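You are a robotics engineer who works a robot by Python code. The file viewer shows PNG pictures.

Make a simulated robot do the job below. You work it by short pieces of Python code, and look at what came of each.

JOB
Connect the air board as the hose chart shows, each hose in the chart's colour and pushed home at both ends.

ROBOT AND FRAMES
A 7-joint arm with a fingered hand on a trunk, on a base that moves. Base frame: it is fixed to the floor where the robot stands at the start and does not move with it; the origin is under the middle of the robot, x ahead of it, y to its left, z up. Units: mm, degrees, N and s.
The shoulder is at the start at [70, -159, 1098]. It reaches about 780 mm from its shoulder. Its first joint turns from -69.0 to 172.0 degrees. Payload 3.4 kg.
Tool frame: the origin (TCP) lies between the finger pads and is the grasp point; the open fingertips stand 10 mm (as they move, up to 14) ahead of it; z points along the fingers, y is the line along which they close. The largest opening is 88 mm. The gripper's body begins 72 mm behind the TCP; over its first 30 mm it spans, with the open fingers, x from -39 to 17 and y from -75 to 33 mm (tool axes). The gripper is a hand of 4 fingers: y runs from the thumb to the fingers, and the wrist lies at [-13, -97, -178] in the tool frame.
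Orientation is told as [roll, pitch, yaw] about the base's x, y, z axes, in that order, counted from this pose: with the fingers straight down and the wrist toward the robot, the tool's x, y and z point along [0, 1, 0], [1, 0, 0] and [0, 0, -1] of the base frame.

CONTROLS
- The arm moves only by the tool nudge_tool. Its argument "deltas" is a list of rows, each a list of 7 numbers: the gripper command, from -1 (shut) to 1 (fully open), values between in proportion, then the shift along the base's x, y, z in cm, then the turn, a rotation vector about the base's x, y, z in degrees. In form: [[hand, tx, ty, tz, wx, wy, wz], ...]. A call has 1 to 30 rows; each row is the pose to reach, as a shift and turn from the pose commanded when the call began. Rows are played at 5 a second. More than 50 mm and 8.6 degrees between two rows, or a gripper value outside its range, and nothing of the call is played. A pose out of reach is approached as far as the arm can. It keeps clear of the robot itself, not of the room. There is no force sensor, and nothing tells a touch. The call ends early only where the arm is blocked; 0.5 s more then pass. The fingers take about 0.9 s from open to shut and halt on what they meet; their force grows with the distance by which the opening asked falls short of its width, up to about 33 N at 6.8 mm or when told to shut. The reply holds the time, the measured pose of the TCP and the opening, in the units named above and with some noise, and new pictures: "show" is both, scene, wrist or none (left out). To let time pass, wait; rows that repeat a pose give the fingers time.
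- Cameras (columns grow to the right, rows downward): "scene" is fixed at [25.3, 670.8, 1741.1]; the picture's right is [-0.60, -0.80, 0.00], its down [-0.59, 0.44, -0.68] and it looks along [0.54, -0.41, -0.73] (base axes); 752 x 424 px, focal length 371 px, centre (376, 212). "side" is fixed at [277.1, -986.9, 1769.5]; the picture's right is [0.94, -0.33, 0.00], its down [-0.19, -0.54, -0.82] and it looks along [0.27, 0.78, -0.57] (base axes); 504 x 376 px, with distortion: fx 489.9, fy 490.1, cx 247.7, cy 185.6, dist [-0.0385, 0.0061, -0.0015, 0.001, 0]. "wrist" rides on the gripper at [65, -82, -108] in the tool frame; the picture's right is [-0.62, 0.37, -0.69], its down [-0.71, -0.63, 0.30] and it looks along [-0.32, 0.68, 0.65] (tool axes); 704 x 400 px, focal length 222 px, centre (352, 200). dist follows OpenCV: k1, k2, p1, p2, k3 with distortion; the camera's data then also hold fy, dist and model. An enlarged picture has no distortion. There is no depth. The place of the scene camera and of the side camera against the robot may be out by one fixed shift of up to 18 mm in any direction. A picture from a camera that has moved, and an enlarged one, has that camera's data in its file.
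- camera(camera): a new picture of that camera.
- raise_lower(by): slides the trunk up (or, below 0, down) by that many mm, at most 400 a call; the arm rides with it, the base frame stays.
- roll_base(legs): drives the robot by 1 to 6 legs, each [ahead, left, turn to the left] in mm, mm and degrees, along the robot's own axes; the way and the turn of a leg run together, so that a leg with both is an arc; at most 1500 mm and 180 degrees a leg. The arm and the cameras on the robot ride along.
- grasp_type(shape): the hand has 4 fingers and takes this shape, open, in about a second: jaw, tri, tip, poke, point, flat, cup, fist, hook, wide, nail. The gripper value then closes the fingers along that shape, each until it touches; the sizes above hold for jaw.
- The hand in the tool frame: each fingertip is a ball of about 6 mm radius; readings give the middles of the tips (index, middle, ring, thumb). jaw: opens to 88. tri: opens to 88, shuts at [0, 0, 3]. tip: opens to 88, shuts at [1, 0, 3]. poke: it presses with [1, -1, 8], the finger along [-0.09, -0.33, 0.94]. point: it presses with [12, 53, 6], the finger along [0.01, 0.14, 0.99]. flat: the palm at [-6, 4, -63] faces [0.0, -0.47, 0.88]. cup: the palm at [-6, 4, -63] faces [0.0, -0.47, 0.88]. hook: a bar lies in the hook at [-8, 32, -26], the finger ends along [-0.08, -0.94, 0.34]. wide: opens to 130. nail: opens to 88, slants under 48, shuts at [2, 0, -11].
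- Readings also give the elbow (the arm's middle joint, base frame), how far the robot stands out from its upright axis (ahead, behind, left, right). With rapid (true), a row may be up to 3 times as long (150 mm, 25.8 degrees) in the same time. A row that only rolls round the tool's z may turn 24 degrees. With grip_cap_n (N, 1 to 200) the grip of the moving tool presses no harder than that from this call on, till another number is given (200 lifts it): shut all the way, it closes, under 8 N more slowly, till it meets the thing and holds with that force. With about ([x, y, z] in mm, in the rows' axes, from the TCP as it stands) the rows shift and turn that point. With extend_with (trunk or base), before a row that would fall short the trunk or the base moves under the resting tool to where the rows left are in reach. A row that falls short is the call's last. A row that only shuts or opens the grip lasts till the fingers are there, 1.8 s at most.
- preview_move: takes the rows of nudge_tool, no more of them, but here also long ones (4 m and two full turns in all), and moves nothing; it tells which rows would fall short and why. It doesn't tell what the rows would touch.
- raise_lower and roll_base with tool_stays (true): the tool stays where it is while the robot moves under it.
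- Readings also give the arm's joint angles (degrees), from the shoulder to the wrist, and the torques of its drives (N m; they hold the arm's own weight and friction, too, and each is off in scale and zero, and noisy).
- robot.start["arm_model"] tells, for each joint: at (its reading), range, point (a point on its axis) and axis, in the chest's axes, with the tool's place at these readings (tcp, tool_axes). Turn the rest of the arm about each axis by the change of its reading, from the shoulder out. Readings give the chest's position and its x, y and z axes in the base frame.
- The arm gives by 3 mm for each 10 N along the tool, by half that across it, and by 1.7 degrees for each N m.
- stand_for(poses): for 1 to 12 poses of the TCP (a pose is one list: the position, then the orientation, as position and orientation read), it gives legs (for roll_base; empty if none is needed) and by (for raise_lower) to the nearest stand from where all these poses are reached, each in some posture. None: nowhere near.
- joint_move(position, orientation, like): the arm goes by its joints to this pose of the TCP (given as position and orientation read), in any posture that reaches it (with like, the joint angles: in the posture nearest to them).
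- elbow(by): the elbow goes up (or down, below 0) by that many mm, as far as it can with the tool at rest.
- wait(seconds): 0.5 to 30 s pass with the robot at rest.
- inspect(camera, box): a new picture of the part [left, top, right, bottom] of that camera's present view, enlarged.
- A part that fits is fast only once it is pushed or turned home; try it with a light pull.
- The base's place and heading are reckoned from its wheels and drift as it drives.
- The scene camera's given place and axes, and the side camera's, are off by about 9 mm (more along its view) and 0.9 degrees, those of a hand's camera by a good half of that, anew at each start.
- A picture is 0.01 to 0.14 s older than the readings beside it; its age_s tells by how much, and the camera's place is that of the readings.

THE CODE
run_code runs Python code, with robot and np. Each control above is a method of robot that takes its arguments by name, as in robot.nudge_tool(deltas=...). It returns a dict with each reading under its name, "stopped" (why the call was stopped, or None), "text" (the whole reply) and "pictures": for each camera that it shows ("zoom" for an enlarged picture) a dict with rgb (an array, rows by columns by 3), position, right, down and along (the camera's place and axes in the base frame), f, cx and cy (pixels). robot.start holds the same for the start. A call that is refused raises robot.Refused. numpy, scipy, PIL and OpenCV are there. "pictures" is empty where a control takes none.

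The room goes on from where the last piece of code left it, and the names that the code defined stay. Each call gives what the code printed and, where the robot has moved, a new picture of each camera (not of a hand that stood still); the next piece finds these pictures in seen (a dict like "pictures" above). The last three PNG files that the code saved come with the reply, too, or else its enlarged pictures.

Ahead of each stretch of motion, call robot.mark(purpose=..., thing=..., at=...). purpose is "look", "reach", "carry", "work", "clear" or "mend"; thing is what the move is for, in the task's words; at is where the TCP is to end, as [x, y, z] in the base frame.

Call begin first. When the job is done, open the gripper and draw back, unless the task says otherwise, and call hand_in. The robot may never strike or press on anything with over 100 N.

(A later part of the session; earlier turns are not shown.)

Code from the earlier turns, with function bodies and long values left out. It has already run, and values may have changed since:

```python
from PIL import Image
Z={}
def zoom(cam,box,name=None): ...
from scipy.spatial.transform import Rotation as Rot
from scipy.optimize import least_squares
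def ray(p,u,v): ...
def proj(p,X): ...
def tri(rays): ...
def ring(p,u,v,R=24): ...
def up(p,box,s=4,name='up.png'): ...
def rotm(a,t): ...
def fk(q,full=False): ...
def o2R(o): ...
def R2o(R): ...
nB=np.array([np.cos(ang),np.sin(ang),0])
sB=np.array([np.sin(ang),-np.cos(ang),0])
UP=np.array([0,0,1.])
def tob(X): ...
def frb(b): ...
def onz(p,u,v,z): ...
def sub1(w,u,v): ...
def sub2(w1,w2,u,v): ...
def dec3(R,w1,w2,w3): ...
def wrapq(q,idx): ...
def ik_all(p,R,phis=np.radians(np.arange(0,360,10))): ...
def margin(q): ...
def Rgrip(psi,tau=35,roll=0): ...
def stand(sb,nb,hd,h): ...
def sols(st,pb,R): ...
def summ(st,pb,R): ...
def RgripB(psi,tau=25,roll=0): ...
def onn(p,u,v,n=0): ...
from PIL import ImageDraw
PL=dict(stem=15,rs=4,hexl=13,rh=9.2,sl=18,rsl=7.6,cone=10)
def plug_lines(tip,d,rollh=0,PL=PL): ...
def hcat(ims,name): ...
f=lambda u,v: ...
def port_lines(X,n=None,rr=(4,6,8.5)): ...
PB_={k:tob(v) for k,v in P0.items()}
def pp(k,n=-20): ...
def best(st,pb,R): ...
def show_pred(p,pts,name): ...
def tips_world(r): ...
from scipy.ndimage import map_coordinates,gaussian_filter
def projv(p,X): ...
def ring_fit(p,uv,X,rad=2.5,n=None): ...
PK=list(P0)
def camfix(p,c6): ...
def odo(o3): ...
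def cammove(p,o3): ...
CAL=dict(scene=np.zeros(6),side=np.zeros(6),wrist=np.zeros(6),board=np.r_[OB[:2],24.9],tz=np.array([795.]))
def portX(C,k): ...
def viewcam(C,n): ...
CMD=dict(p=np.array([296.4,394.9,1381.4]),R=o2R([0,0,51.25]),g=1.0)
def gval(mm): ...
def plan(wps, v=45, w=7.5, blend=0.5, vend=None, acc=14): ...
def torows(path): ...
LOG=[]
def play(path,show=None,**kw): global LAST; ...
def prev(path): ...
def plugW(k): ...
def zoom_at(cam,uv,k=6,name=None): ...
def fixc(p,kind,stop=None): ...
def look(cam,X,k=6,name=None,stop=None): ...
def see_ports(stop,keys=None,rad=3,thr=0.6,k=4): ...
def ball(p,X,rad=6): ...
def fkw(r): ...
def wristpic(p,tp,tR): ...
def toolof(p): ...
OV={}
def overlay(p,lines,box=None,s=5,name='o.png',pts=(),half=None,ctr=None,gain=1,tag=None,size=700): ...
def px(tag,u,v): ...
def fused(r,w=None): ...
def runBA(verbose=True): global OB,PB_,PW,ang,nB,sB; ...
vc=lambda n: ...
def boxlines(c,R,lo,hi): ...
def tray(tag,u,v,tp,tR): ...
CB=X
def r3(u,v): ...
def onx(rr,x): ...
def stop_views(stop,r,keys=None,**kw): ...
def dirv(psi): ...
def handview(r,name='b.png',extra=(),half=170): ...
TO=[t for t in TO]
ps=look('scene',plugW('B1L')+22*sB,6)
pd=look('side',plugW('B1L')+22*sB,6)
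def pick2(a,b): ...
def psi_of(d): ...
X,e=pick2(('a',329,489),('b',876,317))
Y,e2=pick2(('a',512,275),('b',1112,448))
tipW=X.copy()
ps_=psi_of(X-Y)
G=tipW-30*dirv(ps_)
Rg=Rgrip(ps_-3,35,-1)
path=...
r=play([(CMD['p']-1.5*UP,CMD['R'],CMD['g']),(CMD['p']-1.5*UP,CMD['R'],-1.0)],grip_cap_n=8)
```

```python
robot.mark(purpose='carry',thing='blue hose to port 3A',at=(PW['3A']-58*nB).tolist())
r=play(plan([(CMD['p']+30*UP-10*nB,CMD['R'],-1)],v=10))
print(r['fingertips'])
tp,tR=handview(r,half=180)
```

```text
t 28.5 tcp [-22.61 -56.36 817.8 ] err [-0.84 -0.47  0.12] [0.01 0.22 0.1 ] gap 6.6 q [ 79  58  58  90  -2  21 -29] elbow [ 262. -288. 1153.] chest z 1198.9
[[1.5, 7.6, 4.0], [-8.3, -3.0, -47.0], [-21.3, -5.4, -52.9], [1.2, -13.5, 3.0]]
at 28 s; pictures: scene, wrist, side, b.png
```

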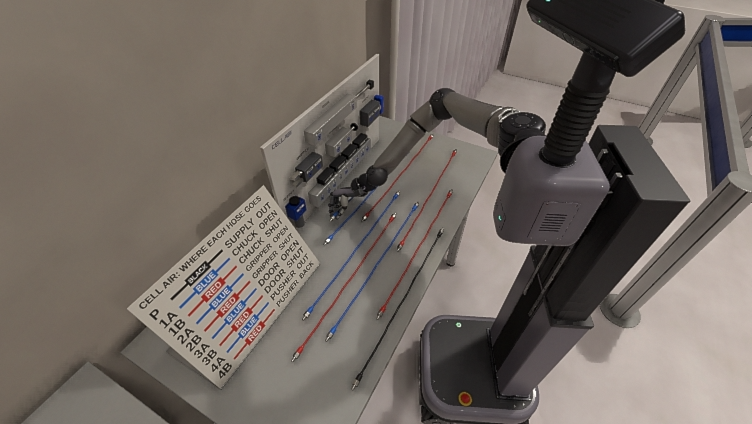

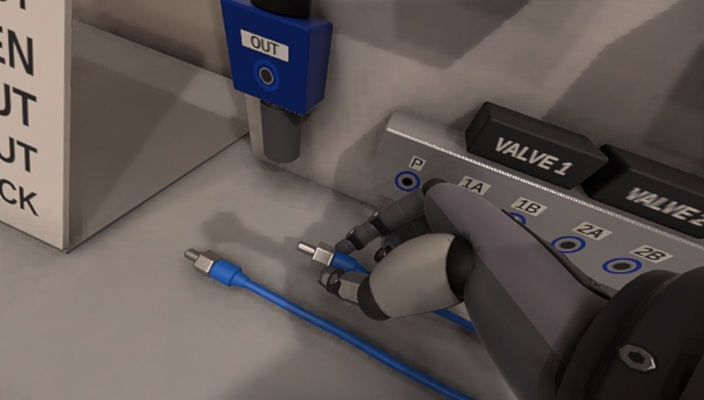

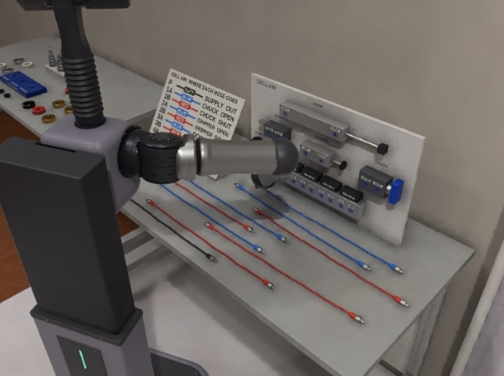

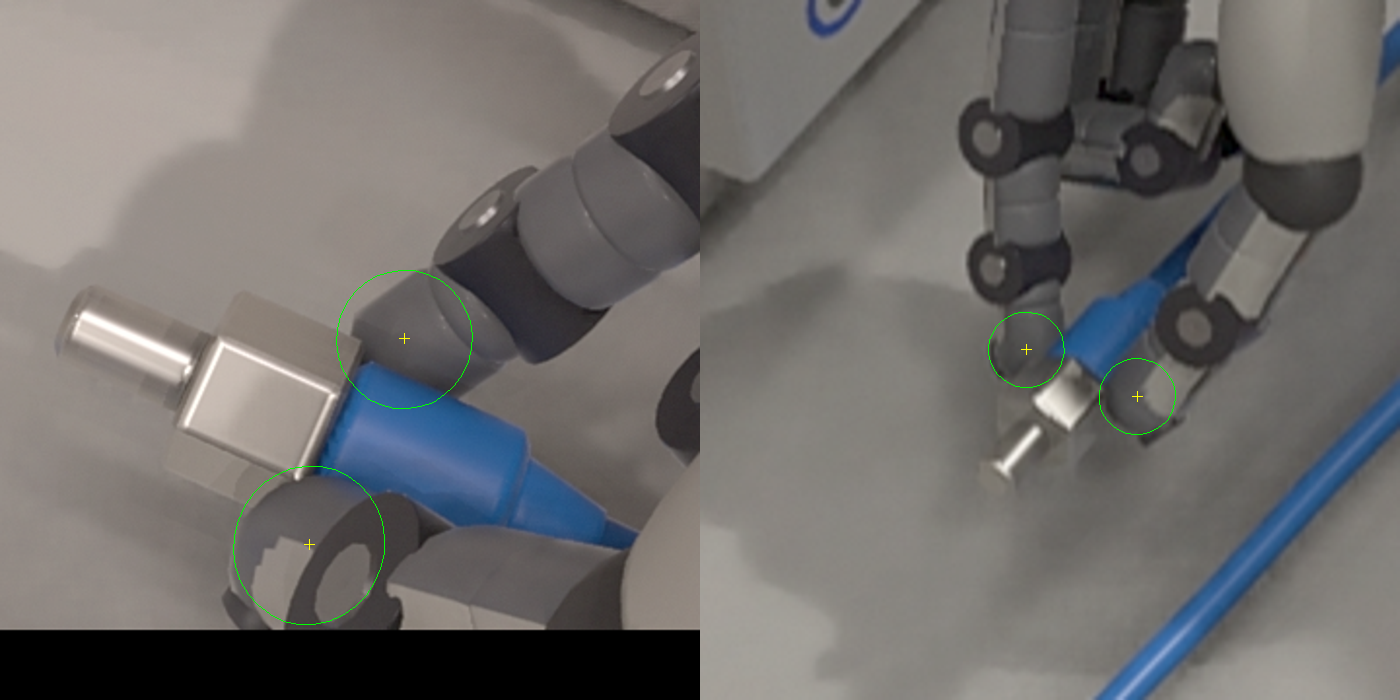

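```python
X,e=pick2(('f',72,318),('fs',998,473));Y,e2=pick2(('f',598,535),('fs',1160,285));print(tR.T@(X-tp),e,tR.T@(Y-tp),e2,np.linalg.norm(X-Y),psi_of(X-Y),(X-Y)[2])
tgt=PW['3A']-58*nB+3*sB
path=plan([(frb([70,-125,885]),Rgrip(50,35),-1),(frb([175,-105,866]),Rgrip(8,35),-1),(tgt,Rgrip(0,35),-1,20)],v=28,w=6)
r=play(path);print(r['fingertips'])
tp,tR=handview(r,half=220)
```

```text
[23.81 -5.95 16.22] [0.14623629813591443, 0.14623629813594183] [-15.45  -2.58  -9.71] [0.40374228688861447, 0.403742286888537] 47.17071733649521 91.27573449935986 1.3219520687124486
t 32.5 tcp [193.94 -57.25 851.9 ] err [ 0.09  0.75 -0.33] [0.22 0.22 0.26] gap 5.4 q [81 66 63 99 36 84  0] elbow [ 297. -307. 1158.] chest z 1192.5
[[0.8, 7.9, 4.5], [-7.9, -3.3, -46.7], [-20.7, -5.1, -52.2], [1.6, -14.4, 3.1]]
at 32 s; pictures: scene, wrist, side, b.png
```

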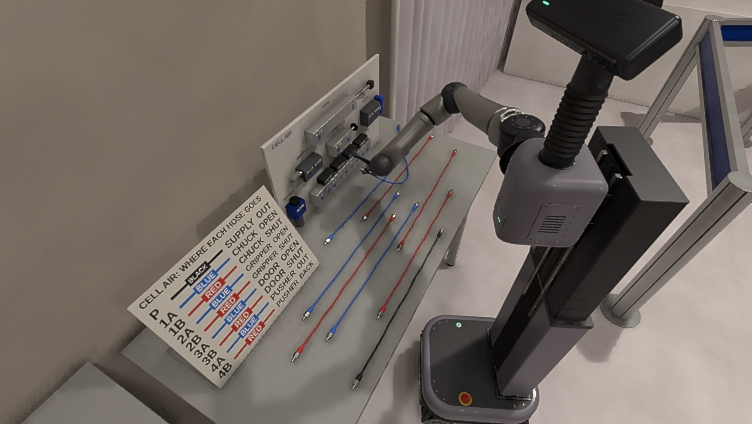

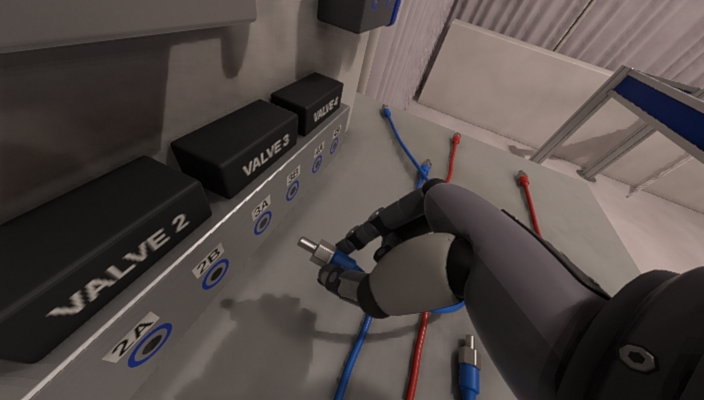

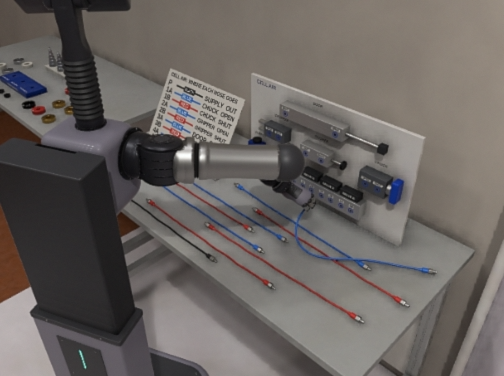

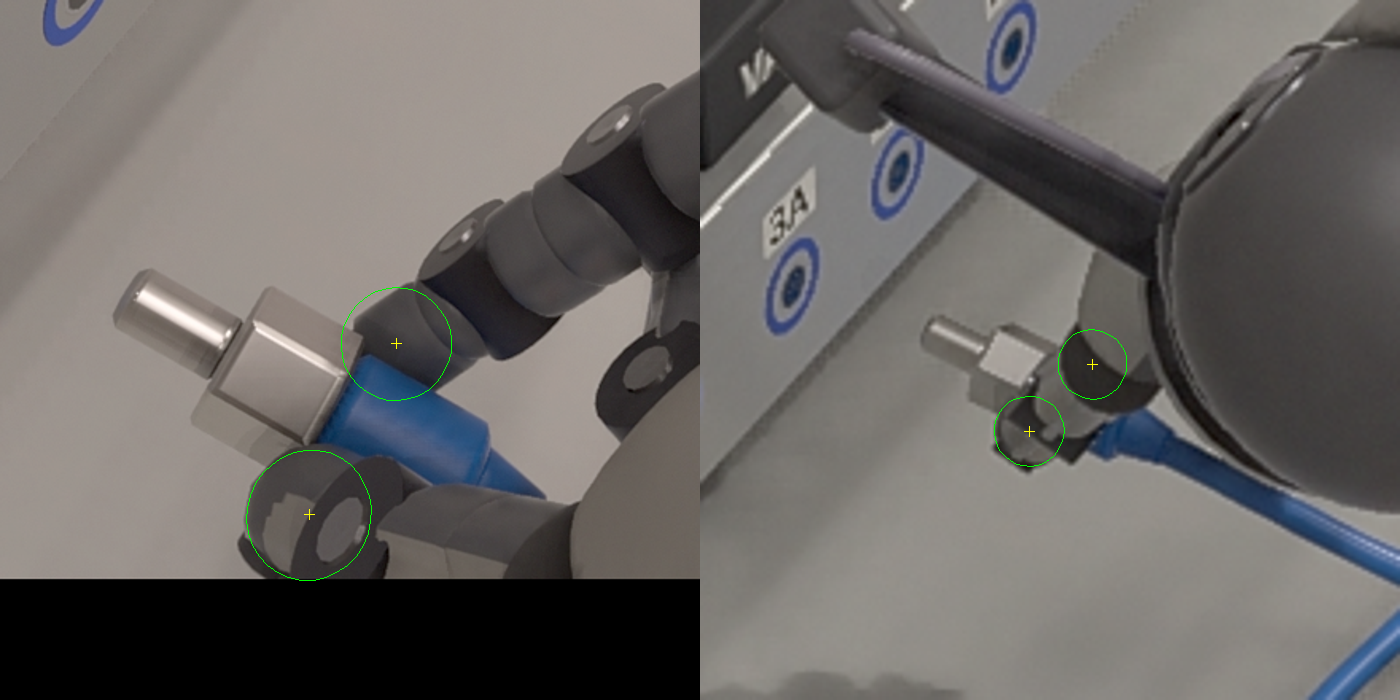

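```python
def wrist_now(r,keys=None,thr=0.62,verbose=True):
    # wrist pose corrected by the port rings in view; returns tool pose
    w0=robot.camera(camera='wrist')['pictures']['wrist'];tp,tR=fused(r,w0);tp=(tp*3+CMD['p'])/4
    cam=lambda p,tp,tR:fixc(wristpic(p,tp,tR),'wrist');w=cam(w0,tp,tR);ob=[]
    cand=sorted([k for k in (keys or PK) if k not in DONE and k!='SUP'],key=lambda k:np.linalg.norm(PW[k]-tp))
    for key in cand:
        X=PW[key]
        if (X-w['position'])@w['along']<20: continue
        uv=proj(w,X)
        if not(14<uv[0]<690 and 14<uv[1]<386): continue
        if abs((X-w['position'])@nB)/np.linalg.norm(X-w['position'])<0.13: continue
        z=zoom_at('wrist',uv,4);p=cam(z,tp,tR);u1,sc_=ring_fit(p,proj(p,X),X,4.5)
        if sc_>thr and abs(tob(onn(p,*u1))-PB_[key]).max()<4.2: ob.append((key,z,u1))
        if len(ob)>=5: break
    def res(x):
        R=Rot.from_rotvec(np.radians(x[3:])).as_matrix()@tR
        return np.concatenate([(proj(cam(z,tp+x[:3],R),PW[k])-u)/0.6 for k,z,u in ob]+[x[:3]/0.6,x[3:]/0.1])
    s=least_squares(res,np.zeros(6),loss='soft_l1');x=s.x
    if verbose: print('ports',[o[0] for o in ob],'corr',x,'res',np.abs(s.fun[:-6]).max()*.6 if ob else None)
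    return tp+x[:3],Rot.from_rotvec(np.radians(x[3:])).as_matrix()@tR
DONE=set()
def frame(d):
    a=UP-d*(d@UP);a/=np.linalg.norm(a);return a,np.cross(d,a)
def plug_samples(p,tip,d,roll,tmin=0):
    # 3D points on the plug's outline for camera p, with the outline's tangent
    a,b=frame(d);v=p['position']-(tip-20*d);vp=v-d*(v@d);vp/=np.linalg.norm(vp);sd=np.cross(d,vp);out=[]
    ca=(v@d)/np.linalg.norm(v);hide=max(0,-ca/np.sqrt(1-ca*ca))*7
    for sg in(1,-1):
        for t in np.arange(1.5,11.2-hide,1.0): out.append((tip-t*d+sg*PL['rs']*sd,d,'stem',t))
        for t in np.arange(26.5,37.6,1.5): out.append((tip-t*d+sg*PL['rsl']*sd,d,'sl',t))
        for t in np.arange(41.5,47.5,1.5): out.append((tip-t*d+sg*(5.5-(t-39)*0.23)*sd,d,'cone',t))
        hv=[np.cos(np.radians(roll+60*i))*a+np.sin(np.radians(roll+60*i))*b for i in range(6)];h=max(hv,key=lambda x:sg*x@sd)
        for t in np.arange(13.5,23,1.5): out.append((tip-t*d+PL['rhs']*h,d,'hex',t))
    sgn=1 if ca<0 else -1
    for x in np.radians([-50,-25,0,25,50]):
        out.append((tip+(PL['rs']-.7)*(np.cos(x)*vp*sgn+np.sin(x)*sd),-np.sin(x)*vp*sgn+np.cos(x)*sd,'tip',0))
    if ca<0:
        hv2=sorted(range(6),key=lambda i:-(hv[i]+hv[(i+1)%6])@vp)[:2]
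        for i in hv2:
            for f in(.3,.7): out.append((tip-12*d+(PL['rhs']-.3)*(hv[i]*f+hv[(i+1)%6]*(1-f)),hv[i]-hv[(i+1)%6],'hexf',12))
    return [o for o in out if o[3]>=tmin]
PL['rhs']=7.8
def occluded(p,X,caps):
    o=p['position'];L=np.linalg.norm(X-o);d=(X-o)/L
    for C,rad in caps:
        t=(C-o)@d
        if t<L+1 and np.linalg.norm(C-o-t*d)<rad: return True
    return False
def hand_caps(r,tp,tR):
    f=np.array(r['fingertips']);out=[]
    for tipc,chain in((f[0],[f[0]+[2,7,-12],[6,26,-31],[9.5,25.7,-67]]),(f[3],[f[3]+[0,-11,-15],[0,-33,-42],[0,-35,-75]])):
        P=np.array([tipc]+chain,float)
        for i in range(3):
            for u in np.linspace(0,1,7): out.append((tp+tR@(P[i]*(1-u)+P[i+1]*u),[7,8.5,13][i]))
    for C,rad in(([-13,-97,-178],48),([-13,-70,-142],40),([-10,-35,-100],30),([-10,0,-80],26),(CB,18),([-8,3,-32],12),([-24,8,-35],14)): out.append((tp+tR@np.array(C,float),rad))
    return out
def fit_plug(views,tip,d,roll=None,caps=(),tmin=0,prior=None,ranges=(1.6,1.0,0.6,0.45),verbose=True):
    G=[]
    for p in views:
        mmpx=np.linalg.norm(tip-p['position'])/p['f'];sgm=max(0.8,0.16/mmpx)
        G.append(np.stack([gaussian_filter(np.log(p['rgb'][...,c].astype(np.float32)+25),sgm) for c in range(3)],0))
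    def edges(tip,d,roll,rng):
        E=[]
        for vi,p in enumerate(views):
            mmpx=np.linalg.norm(tip-p['position'])/p['f'];ts=np.linspace(-rng,rng,41)/mmpx
            for si,(X,tg,kind,t) in enumerate(plug_samples(p,tip,d,roll,tmin)):
                if occluded(p,X,caps): continue
                u=projv(p,X);tt=projv(p,X+0.3*tg/np.linalg.norm(tg))-u
                if np.linalg.norm(tt)<1e-6 or not(5<u[0]<p['rgb'].shape[1]-5 and 5<u[1]<p['rgb'].shape[0]-5): continue
                tt/=np.linalg.norm(tt);nn=np.array([-tt[1],tt[0]])
                Q=u[None,None]+ts[:,None,None]*nn+(np.linspace(-.4,.4,3)/mmpx)[None,:,None]*tt-0.5
                pr=np.array([map_coordinates(G[vi][c],[Q[...,1],Q[...,0]],order=1,mode='nearest').mean(1) for c in range(3)])
                g=np.linalg.norm(np.gradient(pr,axis=1),axis=0)/(2*rng/40);gw=g*np.exp(-0.5*(ts*mmpx/rng)**2);j=int(np.argmax(gw))
                while 0<j<40 and max(g[j-1],g[j+1])>g[j]: j+=1 if g[j+1]>g[j-1] else -1
                if 0<j<40 and g[j]>0.06: E.append((vi,X,u+ts[j]*nn,nn,mmpx,kind,min(1,g[j]/0.2)))
        return E
    def solve(tip,d,roll,rng):
        E=edges(tip,d,roll,rng);a,b=frame(d);c=tip-20*d
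        def mv(x): return Rot.from_rotvec(np.radians(x[3]*a+x[4]*b+x[5]*d)).as_matrix()
        Xs=np.array([e[1] for e in E]);hexm=np.array([e[5][:3]=='hex' for e in E]);VI=np.array([e[0] for e in E]);U=np.array([e[2] for e in E]);N=np.array([e[3] for e in E]);Wt=np.array([e[4]*e[6]*(0.5 if e[5] in('cone','hexf') else 1) for e in E])/0.15
        def res(x):
            R1=mv(x);R0=mv(np.r_[x[:5],0]);Y=np.where(hexm[:,None],(Xs-c)@R1.T,(Xs-c)@R0.T)+c+x[:3];o=np.zeros(len(E))
            for vi,p in enumerate(views):
                m=VI==vi
                if m.any(): o[m]=((projv(p,Y[m])-U[m])*N[m]).sum(1)
            pr=[x[:3]/4,x[3:5]/8,x[5:]/15]
            if prior is not None: pr.append(prior(c+x[:3]+20*(R0@d),R0@d))
            return np.concatenate([o*Wt]+pr)
        s=least_squares(res,np.zeros(6),loss='cauchy',f_scale=1.5);x=s.x;d2=mv(np.r_[x[:5],0])@d
        inl=(np.abs(s.fun[:len(E)]/Wt*np.array([e[4] for e in E]))<0.25)
        return c+x[:3]+20*d2,d2,roll+x[5],[int((inl&(VI==vi)).sum()) for vi in range(len(views))],[int((VI==vi).sum()) for vi in range(len(views))],s
    best=None
    for r0 in([0,20,40] if roll is None else [roll]):
        t_,d_,r_=tip.copy(),d/np.linalg.norm(d),r0
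        for rng in ranges: t_,d_,r_,ni,nt,s=solve(t_,d_,r_,rng)
        if best is None or sum(ni)>sum(best[3]): best=(t_,d_,r_,ni,nt,s)
    t_,d_,r_,ni,nt,s=best
    if verbose: print('plug tip',tob(t_),'yaw %.1f pitch %.1f roll %.0f'%(psi_of(d_),np.degrees(np.arcsin(d_[2])),r_),'inliers',ni,'of',nt)
    return t_,d_,r_
def outline(p,tip,d,roll,tmin=0):
    return [np.array([X-.35*tg/np.linalg.norm(tg),X+.35*tg/np.linalg.norm(tg)]) for X,tg,k,t in plug_samples(p,tip,d,roll,tmin)]
def hview(tp,tR,X,cams=('wrist','scene','side')):
    V=[]
    for c in cams:
        if c=='wrist':
            w=fixc(wristpic(Z['c_f'],tp,tR),'wrist');w.update(f=222.4,cx=352,cy=200);V.append(fixc(wristpic(zoom_at('wrist',proj(w,X),4),tp,tR),'wrist'))
        else: V.append(look(c,X,6))
    return V
def showfit(V,tip,d,roll,name='b.png',extra=(),mm=34,tmin=0,size=560):
    ims=[]
    for i,p in enumerate(V):
        ims.append(overlay(p,(outline(p,tip,d,roll,tmin) if roll is not None else [])+list(extra),name=None,pts=[tip],ctr=tip-14*d,half=mm*p['f']/((tip-p['position'])@p['along']),gain=1.4,tag='v%d'%i,size=size))
    hcat(ims,name)
X,e=pick2(('f',128,294),('fs',928,331));Y,e2=pick2(('f',545,515),('fs',1168,445));print(tob(X),e,tob(Y),e2)
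tp,tR=wrist_now(r)
V=hview(tp,tR,X-14*nB);caps=hand_caps(r,tp,tR)
tip,d,roll=fit_plug(V,X,X-Y,None,caps)
showfit(V,tip,d,roll)
```

```text
[189.88 -28.18 854.02] [0.11908850597510165, 0.11908850597524599] [191.64 -75.63 846.91] [0.5449897888269886, 0.5449897888269928]
ports ['3A', '3B', '2B', '4A', '2A'] corr [ 0.08 -0.3   0.38  0.01 -0.01 -0.08] res 0.15930719740583757
plug tip [185.74 -30.18 858.21] yaw 8.7 pitch 16.3 roll 32 inliers [0, 26, 3] of [0, 35, 3]
at 32 s; pictures: b.png
```

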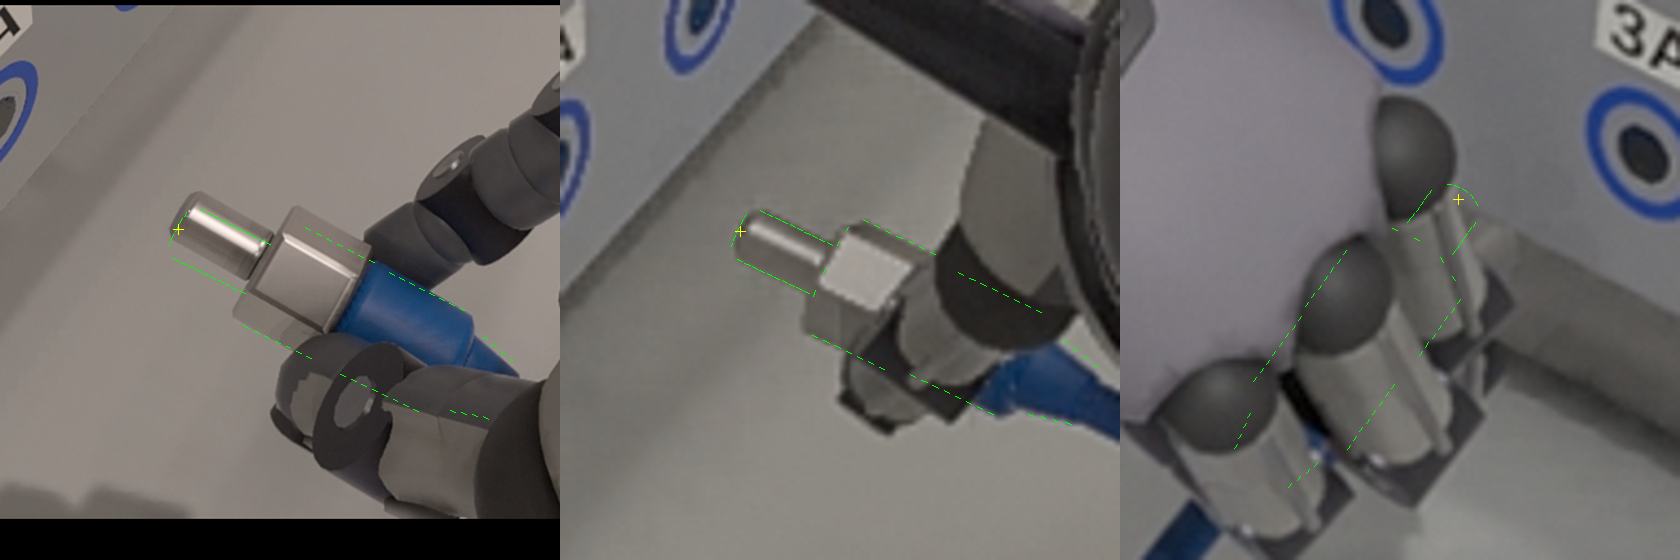

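```python
def occluded(p,X,caps):
    o=p['position'];L=np.linalg.norm(X-o);d=(X-o)/L
    for C,rad in caps:
        t=(C-o)@d
        if 30<t<L+1 and np.linalg.norm(C-o-t*d)<rad: return True
    return False
def pinch_prior(r,tp,tR,sg=0.6):
    f=tp+np.array(r['fingertips'])@tR.T;m=(f[0]+f[3])/2;y=(f[0]-f[3]);y/=np.linalg.norm(y)
    def pr(tip,d):
        c=tip+d*((m-tip)@d);return np.array([((c-m)@y)/sg,(d@y)/0.08])
    return pr
tip,d,roll=fit_plug(V[:2],X,X-Y,None,caps)
pr=pinch_prior(r,tp,tR,1);print(pr(tip,d))
f=tp+np.array(r['fingertips'])@tR.T;m=(f[0]+f[3])/2;print('t',(tip-m)@d,'axis-m',tR.T@(tip+d*((m-tip)@d)-m), 'tool',tR.T@(tip-tp),tR.T@d)
showfit(V[:2],tip,d,roll,size=700,mm=28)
```

```text
plug tip [190.   -27.78 854.49] yaw 3.2 pitch 12.6 roll 0 inliers [42, 24] of [48, 31]
[ 0.64 -0.77]
t 27.171343482638623 axis-m [-0.37  0.57  0.98] tool [25.94 -4.11 15.07] [ 0.92 -0.05  0.38]
at 32 s; pictures: b.png
```

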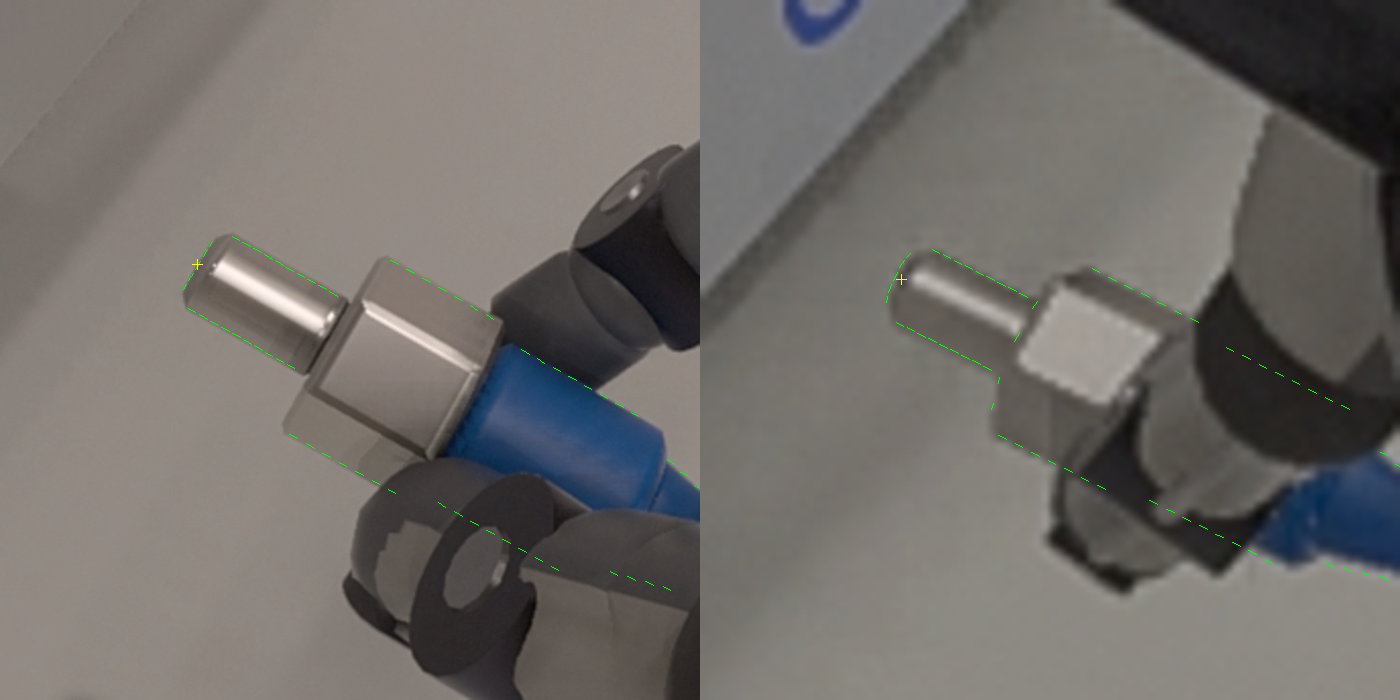

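```python
def widths(p,tip,d,ts,span=10):
    v=p['position']-(tip-20*d);vp=v-d*(v@d);vp/=np.linalg.norm(vp);sd=np.cross(d,vp)
    T,W=np.meshgrid(np.arange(-4,52,0.05),np.arange(-span,span,0.05));U=projv(p,tip-T[...,None]*d+W[...,None]*sd)-.5
    im=np.stack([map_coordinates(p['rgb'][...,c].astype(float),[U[...,1],U[...,0]],order=1) for c in range(3)],-1)
    im=Image.fromarray((255*(im/255)**(1/1.4)).astype(np.uint8));dr=ImageDraw.Draw(im)
    for t in range(0,52,2): dr.line([(t+4)*20,0,(t+4)*20,14 if t%10==0 else 6],fill=(255,255,0))
    for w in(-8,-7,-3.5,0,3.5,7,8):
        for x in range(0,1120,40): dr.line([x,(w+span)*20,x+5,(w+span)*20],fill=(0,255,0))
    return im
i1=widths(V[0],tip,d,0);i2=widths(V[1],tip,d,0);i3=widths(vc('c_B1L'),plugW('B1L'),dirv(88),0)
o=Image.new('RGB',(1120,1200));[o.paste(i,(0,400*k)) for k,i in enumerate((i1,i2,i3))];o.save('a.png')
```

```text
at 32 s; pictures: a.png
```

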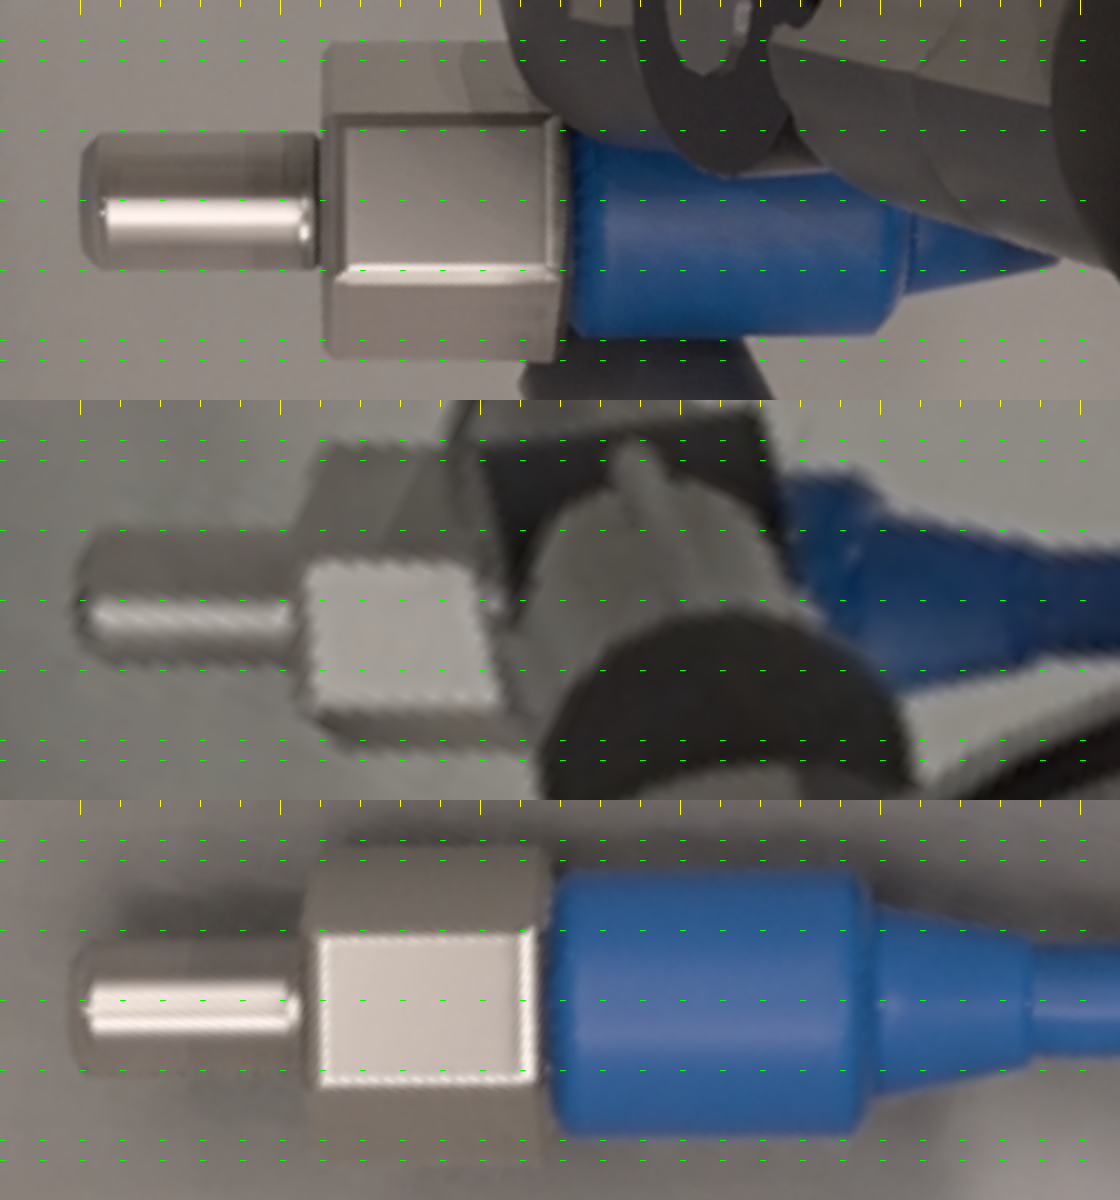

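```python
PL.update(rs=3.45,rsl=6.65,sl=16,cone=8,rhs=7.9)
def plug_samples(p,tip,d,roll,tmin=0):
    a,b=frame(d);v=p['position']-(tip-20*d);vp=v-d*(v@d);vp/=np.linalg.norm(vp);sd=np.cross(d,vp);out=[]
    ca=(v@d)/np.linalg.norm(v);cot=ca/np.sqrt(1-ca*ca);hide=max(0,-cot)*7
    hv=[np.cos(np.radians(roll+60*i))*a+np.sin(np.radians(roll+60*i))*b for i in range(6)]
    for sg in(1,-1):
        for t in np.arange(1.6,11.2-hide,1.0): out.append((tip-t*d+sg*PL['rs']*sd,d,'stem',t))
        for t in np.arange(26.5+max(0,cot)*4,38.6,1.5): out.append((tip-t*d+sg*PL['rsl']*sd,d,'sl',t))
        for t in np.arange(41.5+max(0,cot)*5,47.6,1.0): out.append((tip-t*d+sg*(4.8-(t-40)*0.2)*sd,d+sg*.2*sd,'cone',t))
        h=max(hv,key=lambda x:sg*x@sd)
        for t in np.arange(13.5,23,1.5): out.append((tip-t*d+PL['rhs']*h,d,'hex',t))
    sgn=1 if ca<0 else -1
    for x in np.radians([-40,-20,0,20,40]):
        e=np.cos(x)*vp*sgn+np.sin(x)*sd;X=tip+2.55*e if abs(cot)<1 else tip-d+PL['rs']*e
        out.append((X,-np.sin(x)*vp*sgn+np.cos(x)*sd,'tip',0))
    return [o for o in out if o[3]>=tmin]
def hand_caps(r,tp,tR):
    f=np.array(r['fingertips']);out=[]
    for tipc,chain in((f[0],[f[0]+[2,7,-12],[6,24,-31],[9.5,25.7,-67]]),(f[3],[f[3]+[0,-11,-15],[0,-33,-42],[0,-35,-75]])):
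        P=np.array([tipc]+chain,float)
        for i in range(3):
            for u in np.linspace(0,1,7): out.append((tp+tR@(P[i]*(1-u)+P[i+1]*u),[6.5,8,11][i]))
    for C,rad in(([-13,-97,-178],33),([-13,-70,-142],33),([-10,-35,-100],22),([-10,0,-80],20),(CB,16),([-8,3,-32],10),([-24,8,-35],12)): out.append((tp+tR@np.array(C,float),rad))
    return out
caps=hand_caps(r,tp,tR)
for prr in(None,pinch_prior(r,tp,tR)):
    tip,d,roll=fit_plug(V[:2],X,X-Y,None,caps,prior=prr)
    print('t',(tip-m)@d,'axis-m',tR.T@(tip+d*((m-tip)@d)-m), 'tool',tR.T@(tip-tp),tR.T@d)
showfit(V[:2],tip,d,roll,size=600,mm=36)
```

```text
plug tip [190.38 -27.46 853.85] yaw 2.3 pitch 10.6 roll 2 inliers [56, 40] of [57, 42]
t 27.3794787161259 axis-m [-0.3   0.55  0.72] tool [25.83 -3.73 15.79] [ 0.91 -0.04  0.41]
plug tip [190.39 -27.45 853.85] yaw 2.3 pitch 10.7 roll 2 inliers [56, 41] of [56, 42]
t 27.38056784590425 axis-m [-0.31  0.55  0.75] tool [25.83 -3.72 15.78] [ 0.91 -0.04  0.41]
at 32 s; pictures: b.png
```

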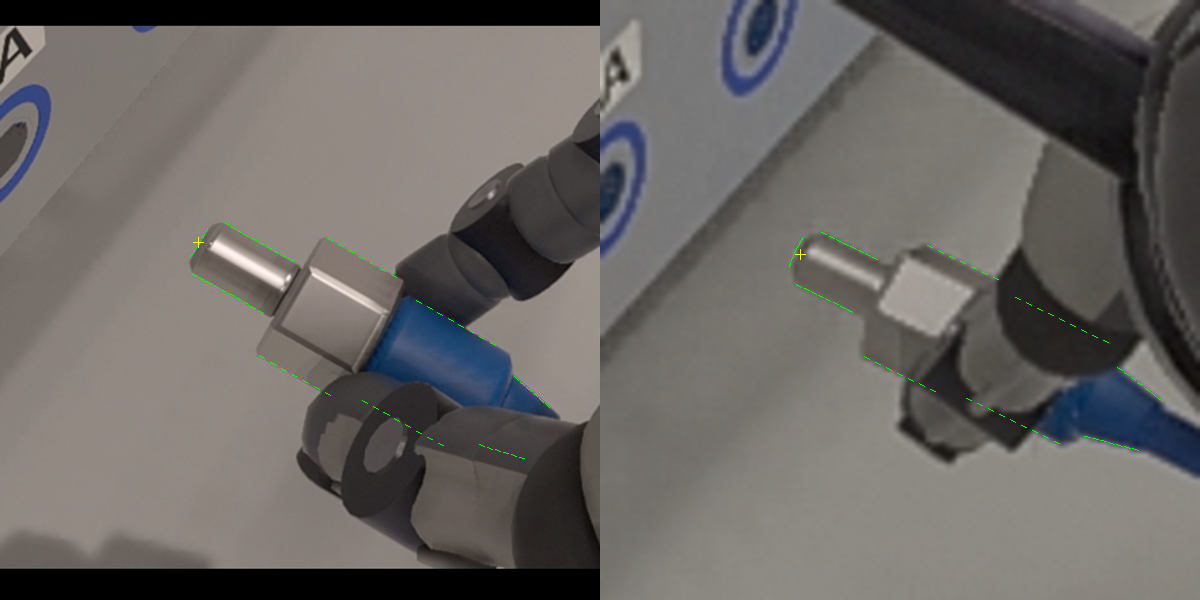

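```python
ST=dict(tp=tp,tR=tR,tip=tip,d=d,roll=roll)
def pose_for(target,dyaw=0,dpitch=0,droll=0):
    Q=rotm(nB,np.radians(droll))@rotm(sB,np.radians(dpitch))@rotm(UP,np.radians(dyaw))
    return CMD['p']+(target+Q@(ST['tp']-ST['tip'])-ST['tp']),Q@CMD['R']
def pitch_of(d): return np.degrees(np.arcsin(d[2]))
def tau_now(R=None): R=CMD['R'] if R is None else R;return np.degrees(np.arctan2(R[:,2]@nB,R[:,0]@nB))
def measure(r,port=None,cams=('wrist','scene'),init=None,tmin=0,show=True,ranges=(1.6,1.0,0.6,0.45),roll='keep',keys=None,mm=34):
    tp,tR=wrist_now(r,keys)
    if init is None: t0=tp+tR@(ST['tR'].T@(ST['tip']-ST['tp']));d0=tR@ST['tR'].T@ST['d']
    else: t0,d0=init
    V=hview(tp,tR,t0-14*d0,cams);caps=hand_caps(r,tp,tR)
    tip,d,rl=fit_plug(V,t0,d0,ST['roll'] if roll=='keep' else roll,caps,tmin=tmin,prior=pinch_prior(r,tp,tR),ranges=ranges)
    ST.update(tp=tp,tR=tR,tip=tip,d=d,roll=rl,V=V);f=tp+np.array(r['fingertips'])@tR.T;m=(f[0]+f[3])/2
    print('pinch t %.1f off'%((tip-m)@d),tR.T@(tip+d*((m-tip)@d)-m),'tips',r['fingertips'][0],r['fingertips'][3],'tau %.1f'%tau_now())
    if port: e=tob(tip)-PB_[port];print('tip - port (s,n,z)',e)
    if show: showfit(V,tip,d,rl,size=520,mm=mm,tmin=tmin,extra=port_lines(PW[port],rr=(3.6,9)) if port else ())
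p_,R_=pose_for(PW['3A']-3*nB,-psi_of(d),-2.5)
r=play(plan([(p_,R_,-1)],v=10))
measure(r,'3A')
```

```text
t 33.7 tcp [192.2  -34.23 851.8 ] err [-0.88 -0.5  -0.13] [0.09 0.04 0.09] gap 5.4 q [82 62 64 90 42 83 -4] elbow [ 276. -300. 1160.] chest z 1192.5
ports ['2B'] corr [-0.03 -0.96  0.05  0.   -0.   -0.  ] res 0.05098316132779246
plug tip [191.21  -3.69 852.5 ] yaw -0.5 pitch 7.6 roll 1 inliers [55, 33] of [56, 33]
pinch t 27.5 off [-0.23  0.42  0.52] tips [0.8, 7.9, 4.5] [1.6, -14.4, 3.1] tau 32.5
tip - port (s,n,z) [ 0.36 -3.69  0.27]
at 34 s; pictures: scene, wrist, side, b.png
```

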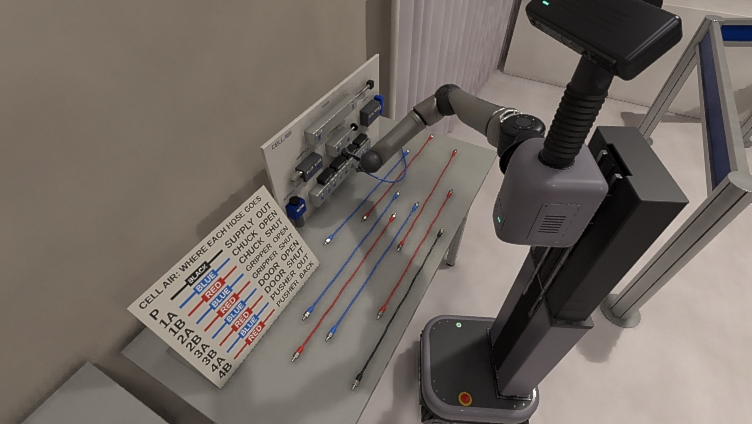

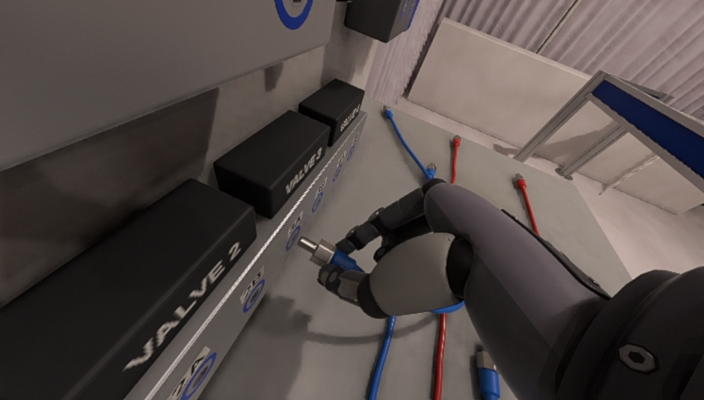

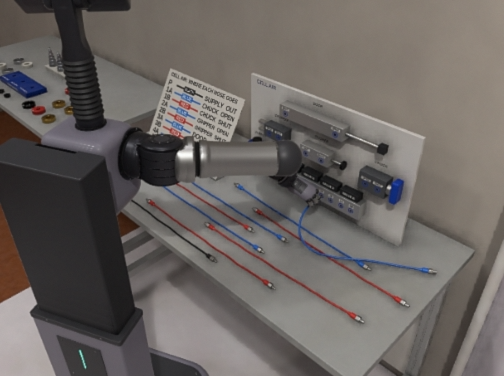

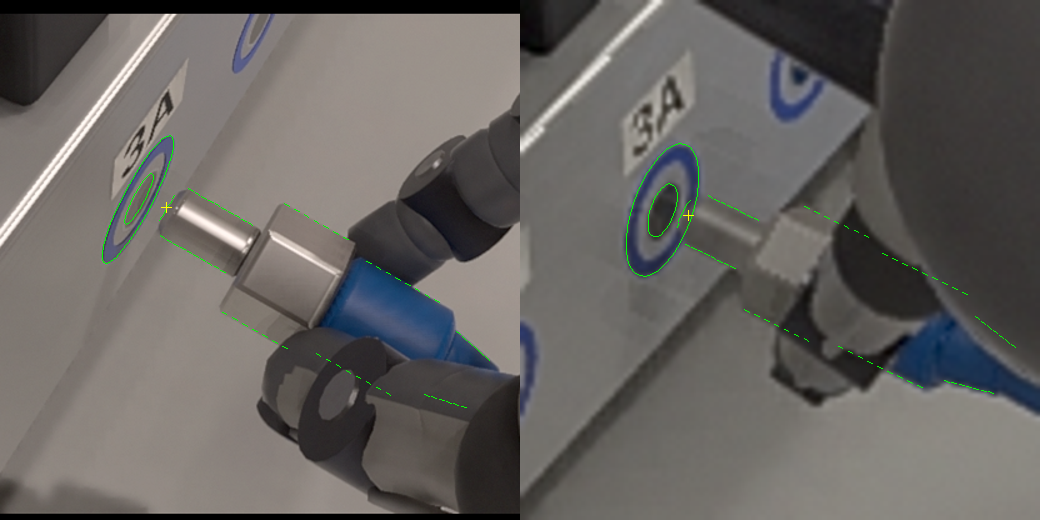

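```python
robot.mark(purpose='work',thing='blue hose into port 3A',at=(PW['3A']-16*nB).tolist())
def insert_path(port,depths,lev=(2,8),grip=-1.0):
    tip,d=ST['tip'],ST['d'];e=PW[port]-tip;lat=e-nB*(e@nB);off=27.5*(d-nB*(d@nB));out=[]
    for dp in depths:
        k=np.clip((dp-lev[0])/(lev[1]-lev[0]),0,1);out.append((CMD['p']+lat+nB*(e@nB+dp)+k*off,CMD['R'],grip))
    return out
IP=insert_path('3A',[-1,1.5,4,6,8,10,12,14,15])
r=play(IP[:5])
measure(r,'3A',init=(PW['3A']+8*nB,nB),tmin=9)
```

```text
t 35.2 tcp [193.57 -24.88 855.5 ] err [ 0.62 -2.84  0.23] [-0.17  0.15  0.09] gap 5.6 q [82 61 64 88 42 82 -6] elbow [ 271. -293. 1157.] chest z 1193.4
ports [] corr [0. 0. 0. 0. 0. 0.] res None
plug tip [190.12   3.81 853.03] yaw 2.1 pitch 1.6 roll 1 inliers [36, 11] of [37, 14]
pinch t 26.1 off [-0.26  0.05  0.45] tips [0.8, 7.9, 4.5] [-0.3, -12.9, 1.5] tau 32.5
tip - port (s,n,z) [-0.73  3.81  0.8 ]
at 35 s; pictures: scene, wrist, side, b.png
```

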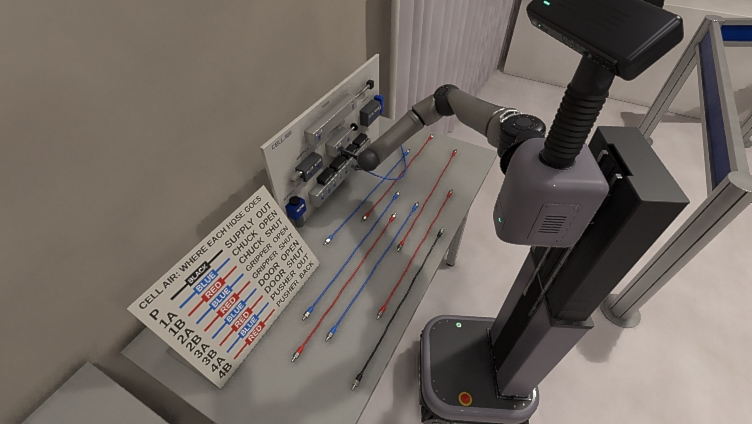

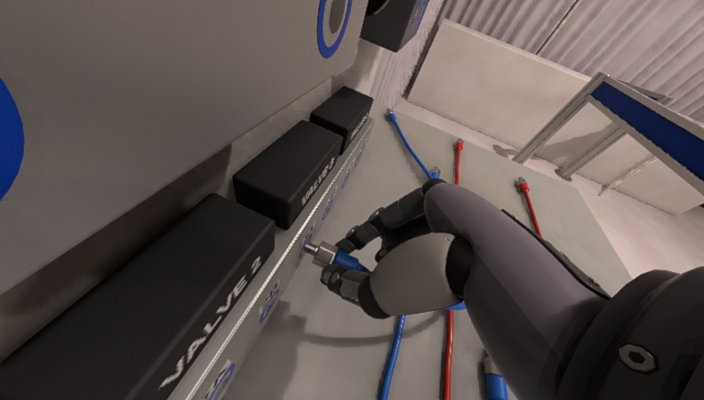

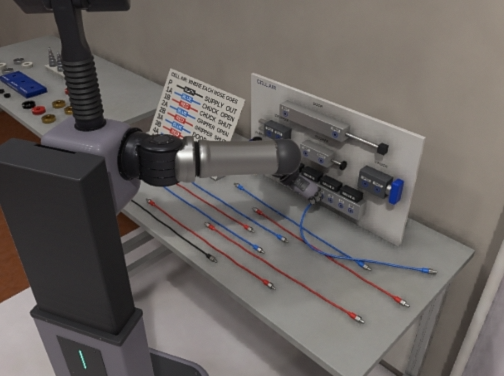

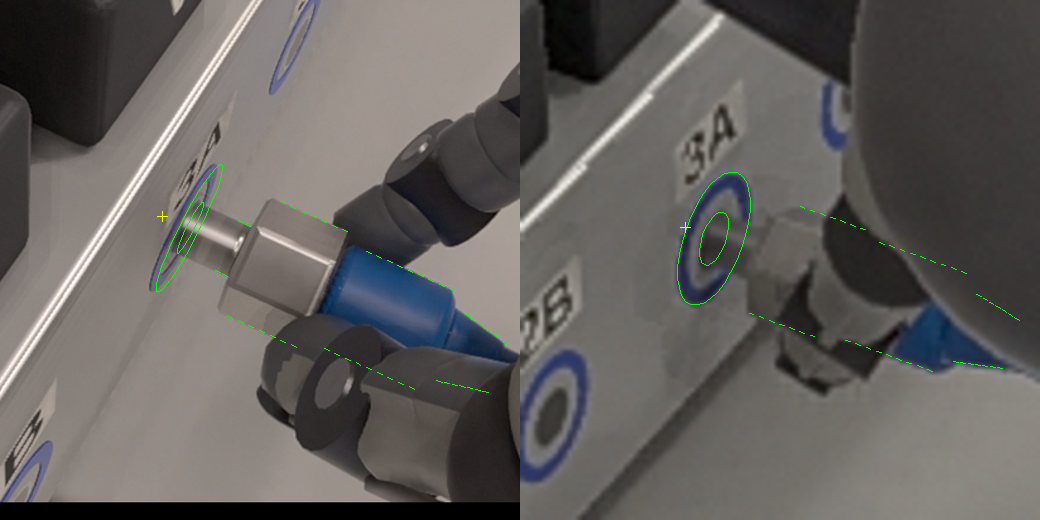

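```python
c=CMD['p'].copy()
r=play([(c+nB*x,CMD['R'],-1) for x in(0,2,4,6,8)],grip_cap_n=15)
measure(r,'3A',init=(PW['3A']+10*nB,nB),tmin=12,ranges=(2,1,.6,.45))
print(r['joint torques'])
```

```text
t 36.7 tcp [194.38 -20.04 855.3 ] err [ 1.43 -6.    0.03] [-0.04  0.09 -0.01] gap 4.8 q [82 60 64 86 43 81 -7] elbow [ 268. -289. 1160.] chest z 1193.0
ports [] corr [0. 0. 0. 0. 0. 0.] res None
plug tip [188.4    7.11 855.89] yaw 3.9 pitch 3.9 roll 9 inliers [27, 10] of [30, 13]
pinch t 24.3 off [ 0.87 -1.35 -1.91] tips [0.8, 7.9, 4.5] [-0.9, -12.1, 1.9] tau 32.5
tip - port (s,n,z) [-2.45  7.11  3.67]
[12.73, -0.06, 6.69, -2.34, -2.26, -0.89, 0.19]
at 37 s; pictures: scene, wrist, side, b.png
```

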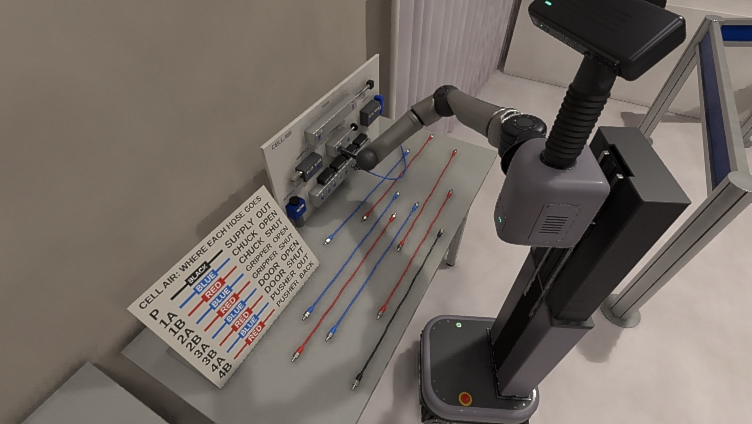

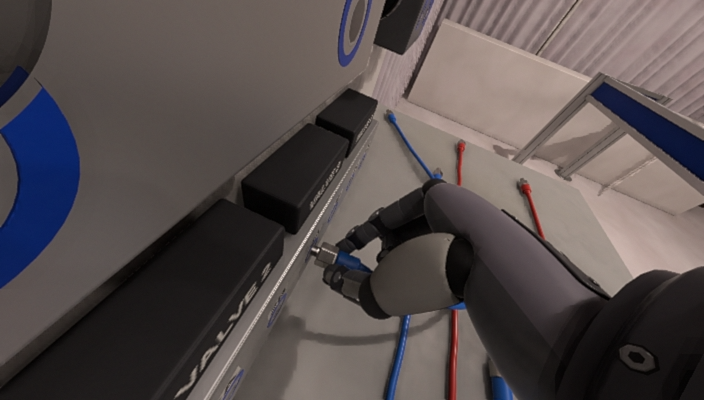

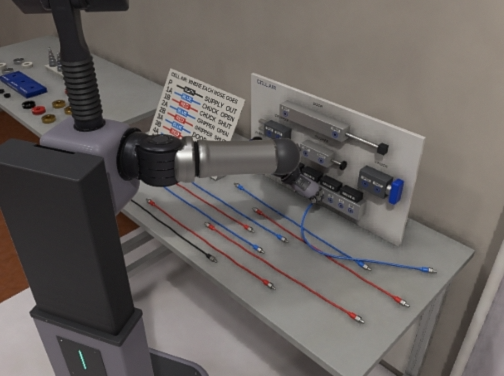

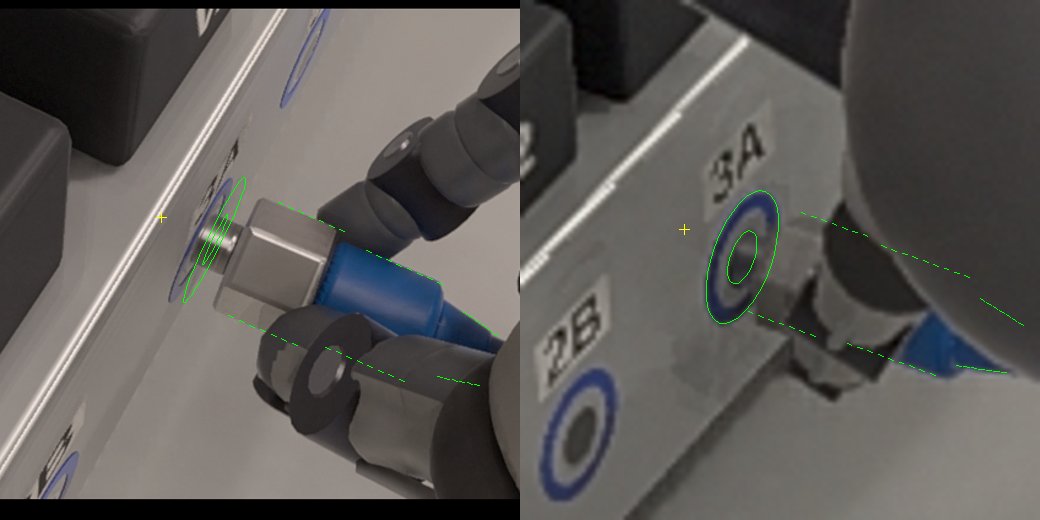

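```python
def force(r,ref):
    p,R,pts,axs=fk(np.array(r['joint angles']),True);Rc=np.array(r['chest axes']).T
    J=np.array([np.cross(a,p-x)/1000 for a,x in zip(axs,pts)]);dt=np.array(r['joint torques'])-np.array(ref['joint torques']);w=1/np.array([1,1,.7,.7,.15,.15,.15])
    F=Rc@np.linalg.lstsq(J*w[:,None],dt*w,rcond=None)[0];return np.array([F@sB,F@nB,F[2]])
ref=LOG[-3][1];print(ref['joint torques'],LOG[-2][1]['joint torques']);print(force(LOG[-2][1],ref),force(r,ref))
c=CMD['p'].copy()
r=play([(c+nB*x,CMD['R'],-1) for x in(0,2,4,6,7)],grip_cap_n=22)
print(force(r,ref))
measure(r,'3A',init=(PW['3A']+11*nB,nB),tmin=12,ranges=(2,1,.6,.45))
```

```text
[8.89, 0.64, 4.64, -0.37, -0.38, 0.46, -0.08] [10.86, 0.23, 5.74, -0.99, -1.15, -0.11, 0.05]
[-0.84  5.3  -0.11] [-0.62 14.03 -1.92]
t 38.1 tcp [193.98 -14.94 855.5 ] err [ 1.04 -7.91  0.23] [-0.16  0.37  0.09] gap 3.9 q [82 59 64 84 44 80 -8] elbow [ 266. -290. 1158.] chest z 1193.3
[ 0.67 18.36 -0.71]
ports [] corr [0. 0. 0. 0. 0. 0.] res None
plug tip [187.2   12.56 858.1 ] yaw 7.4 pitch 8.2 roll 13 inliers [27, 11] of [30, 12]
pinch t 25.0 off [ 0.53 -1.25 -1.72] tips [0.8, 7.9, 4.5] [-0.9, -11.7, 1.6] tau 32.5
tip - port (s,n,z) [-3.65 12.56  5.88]
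at 38 s; pictures: scene, wrist, side, b.png
```

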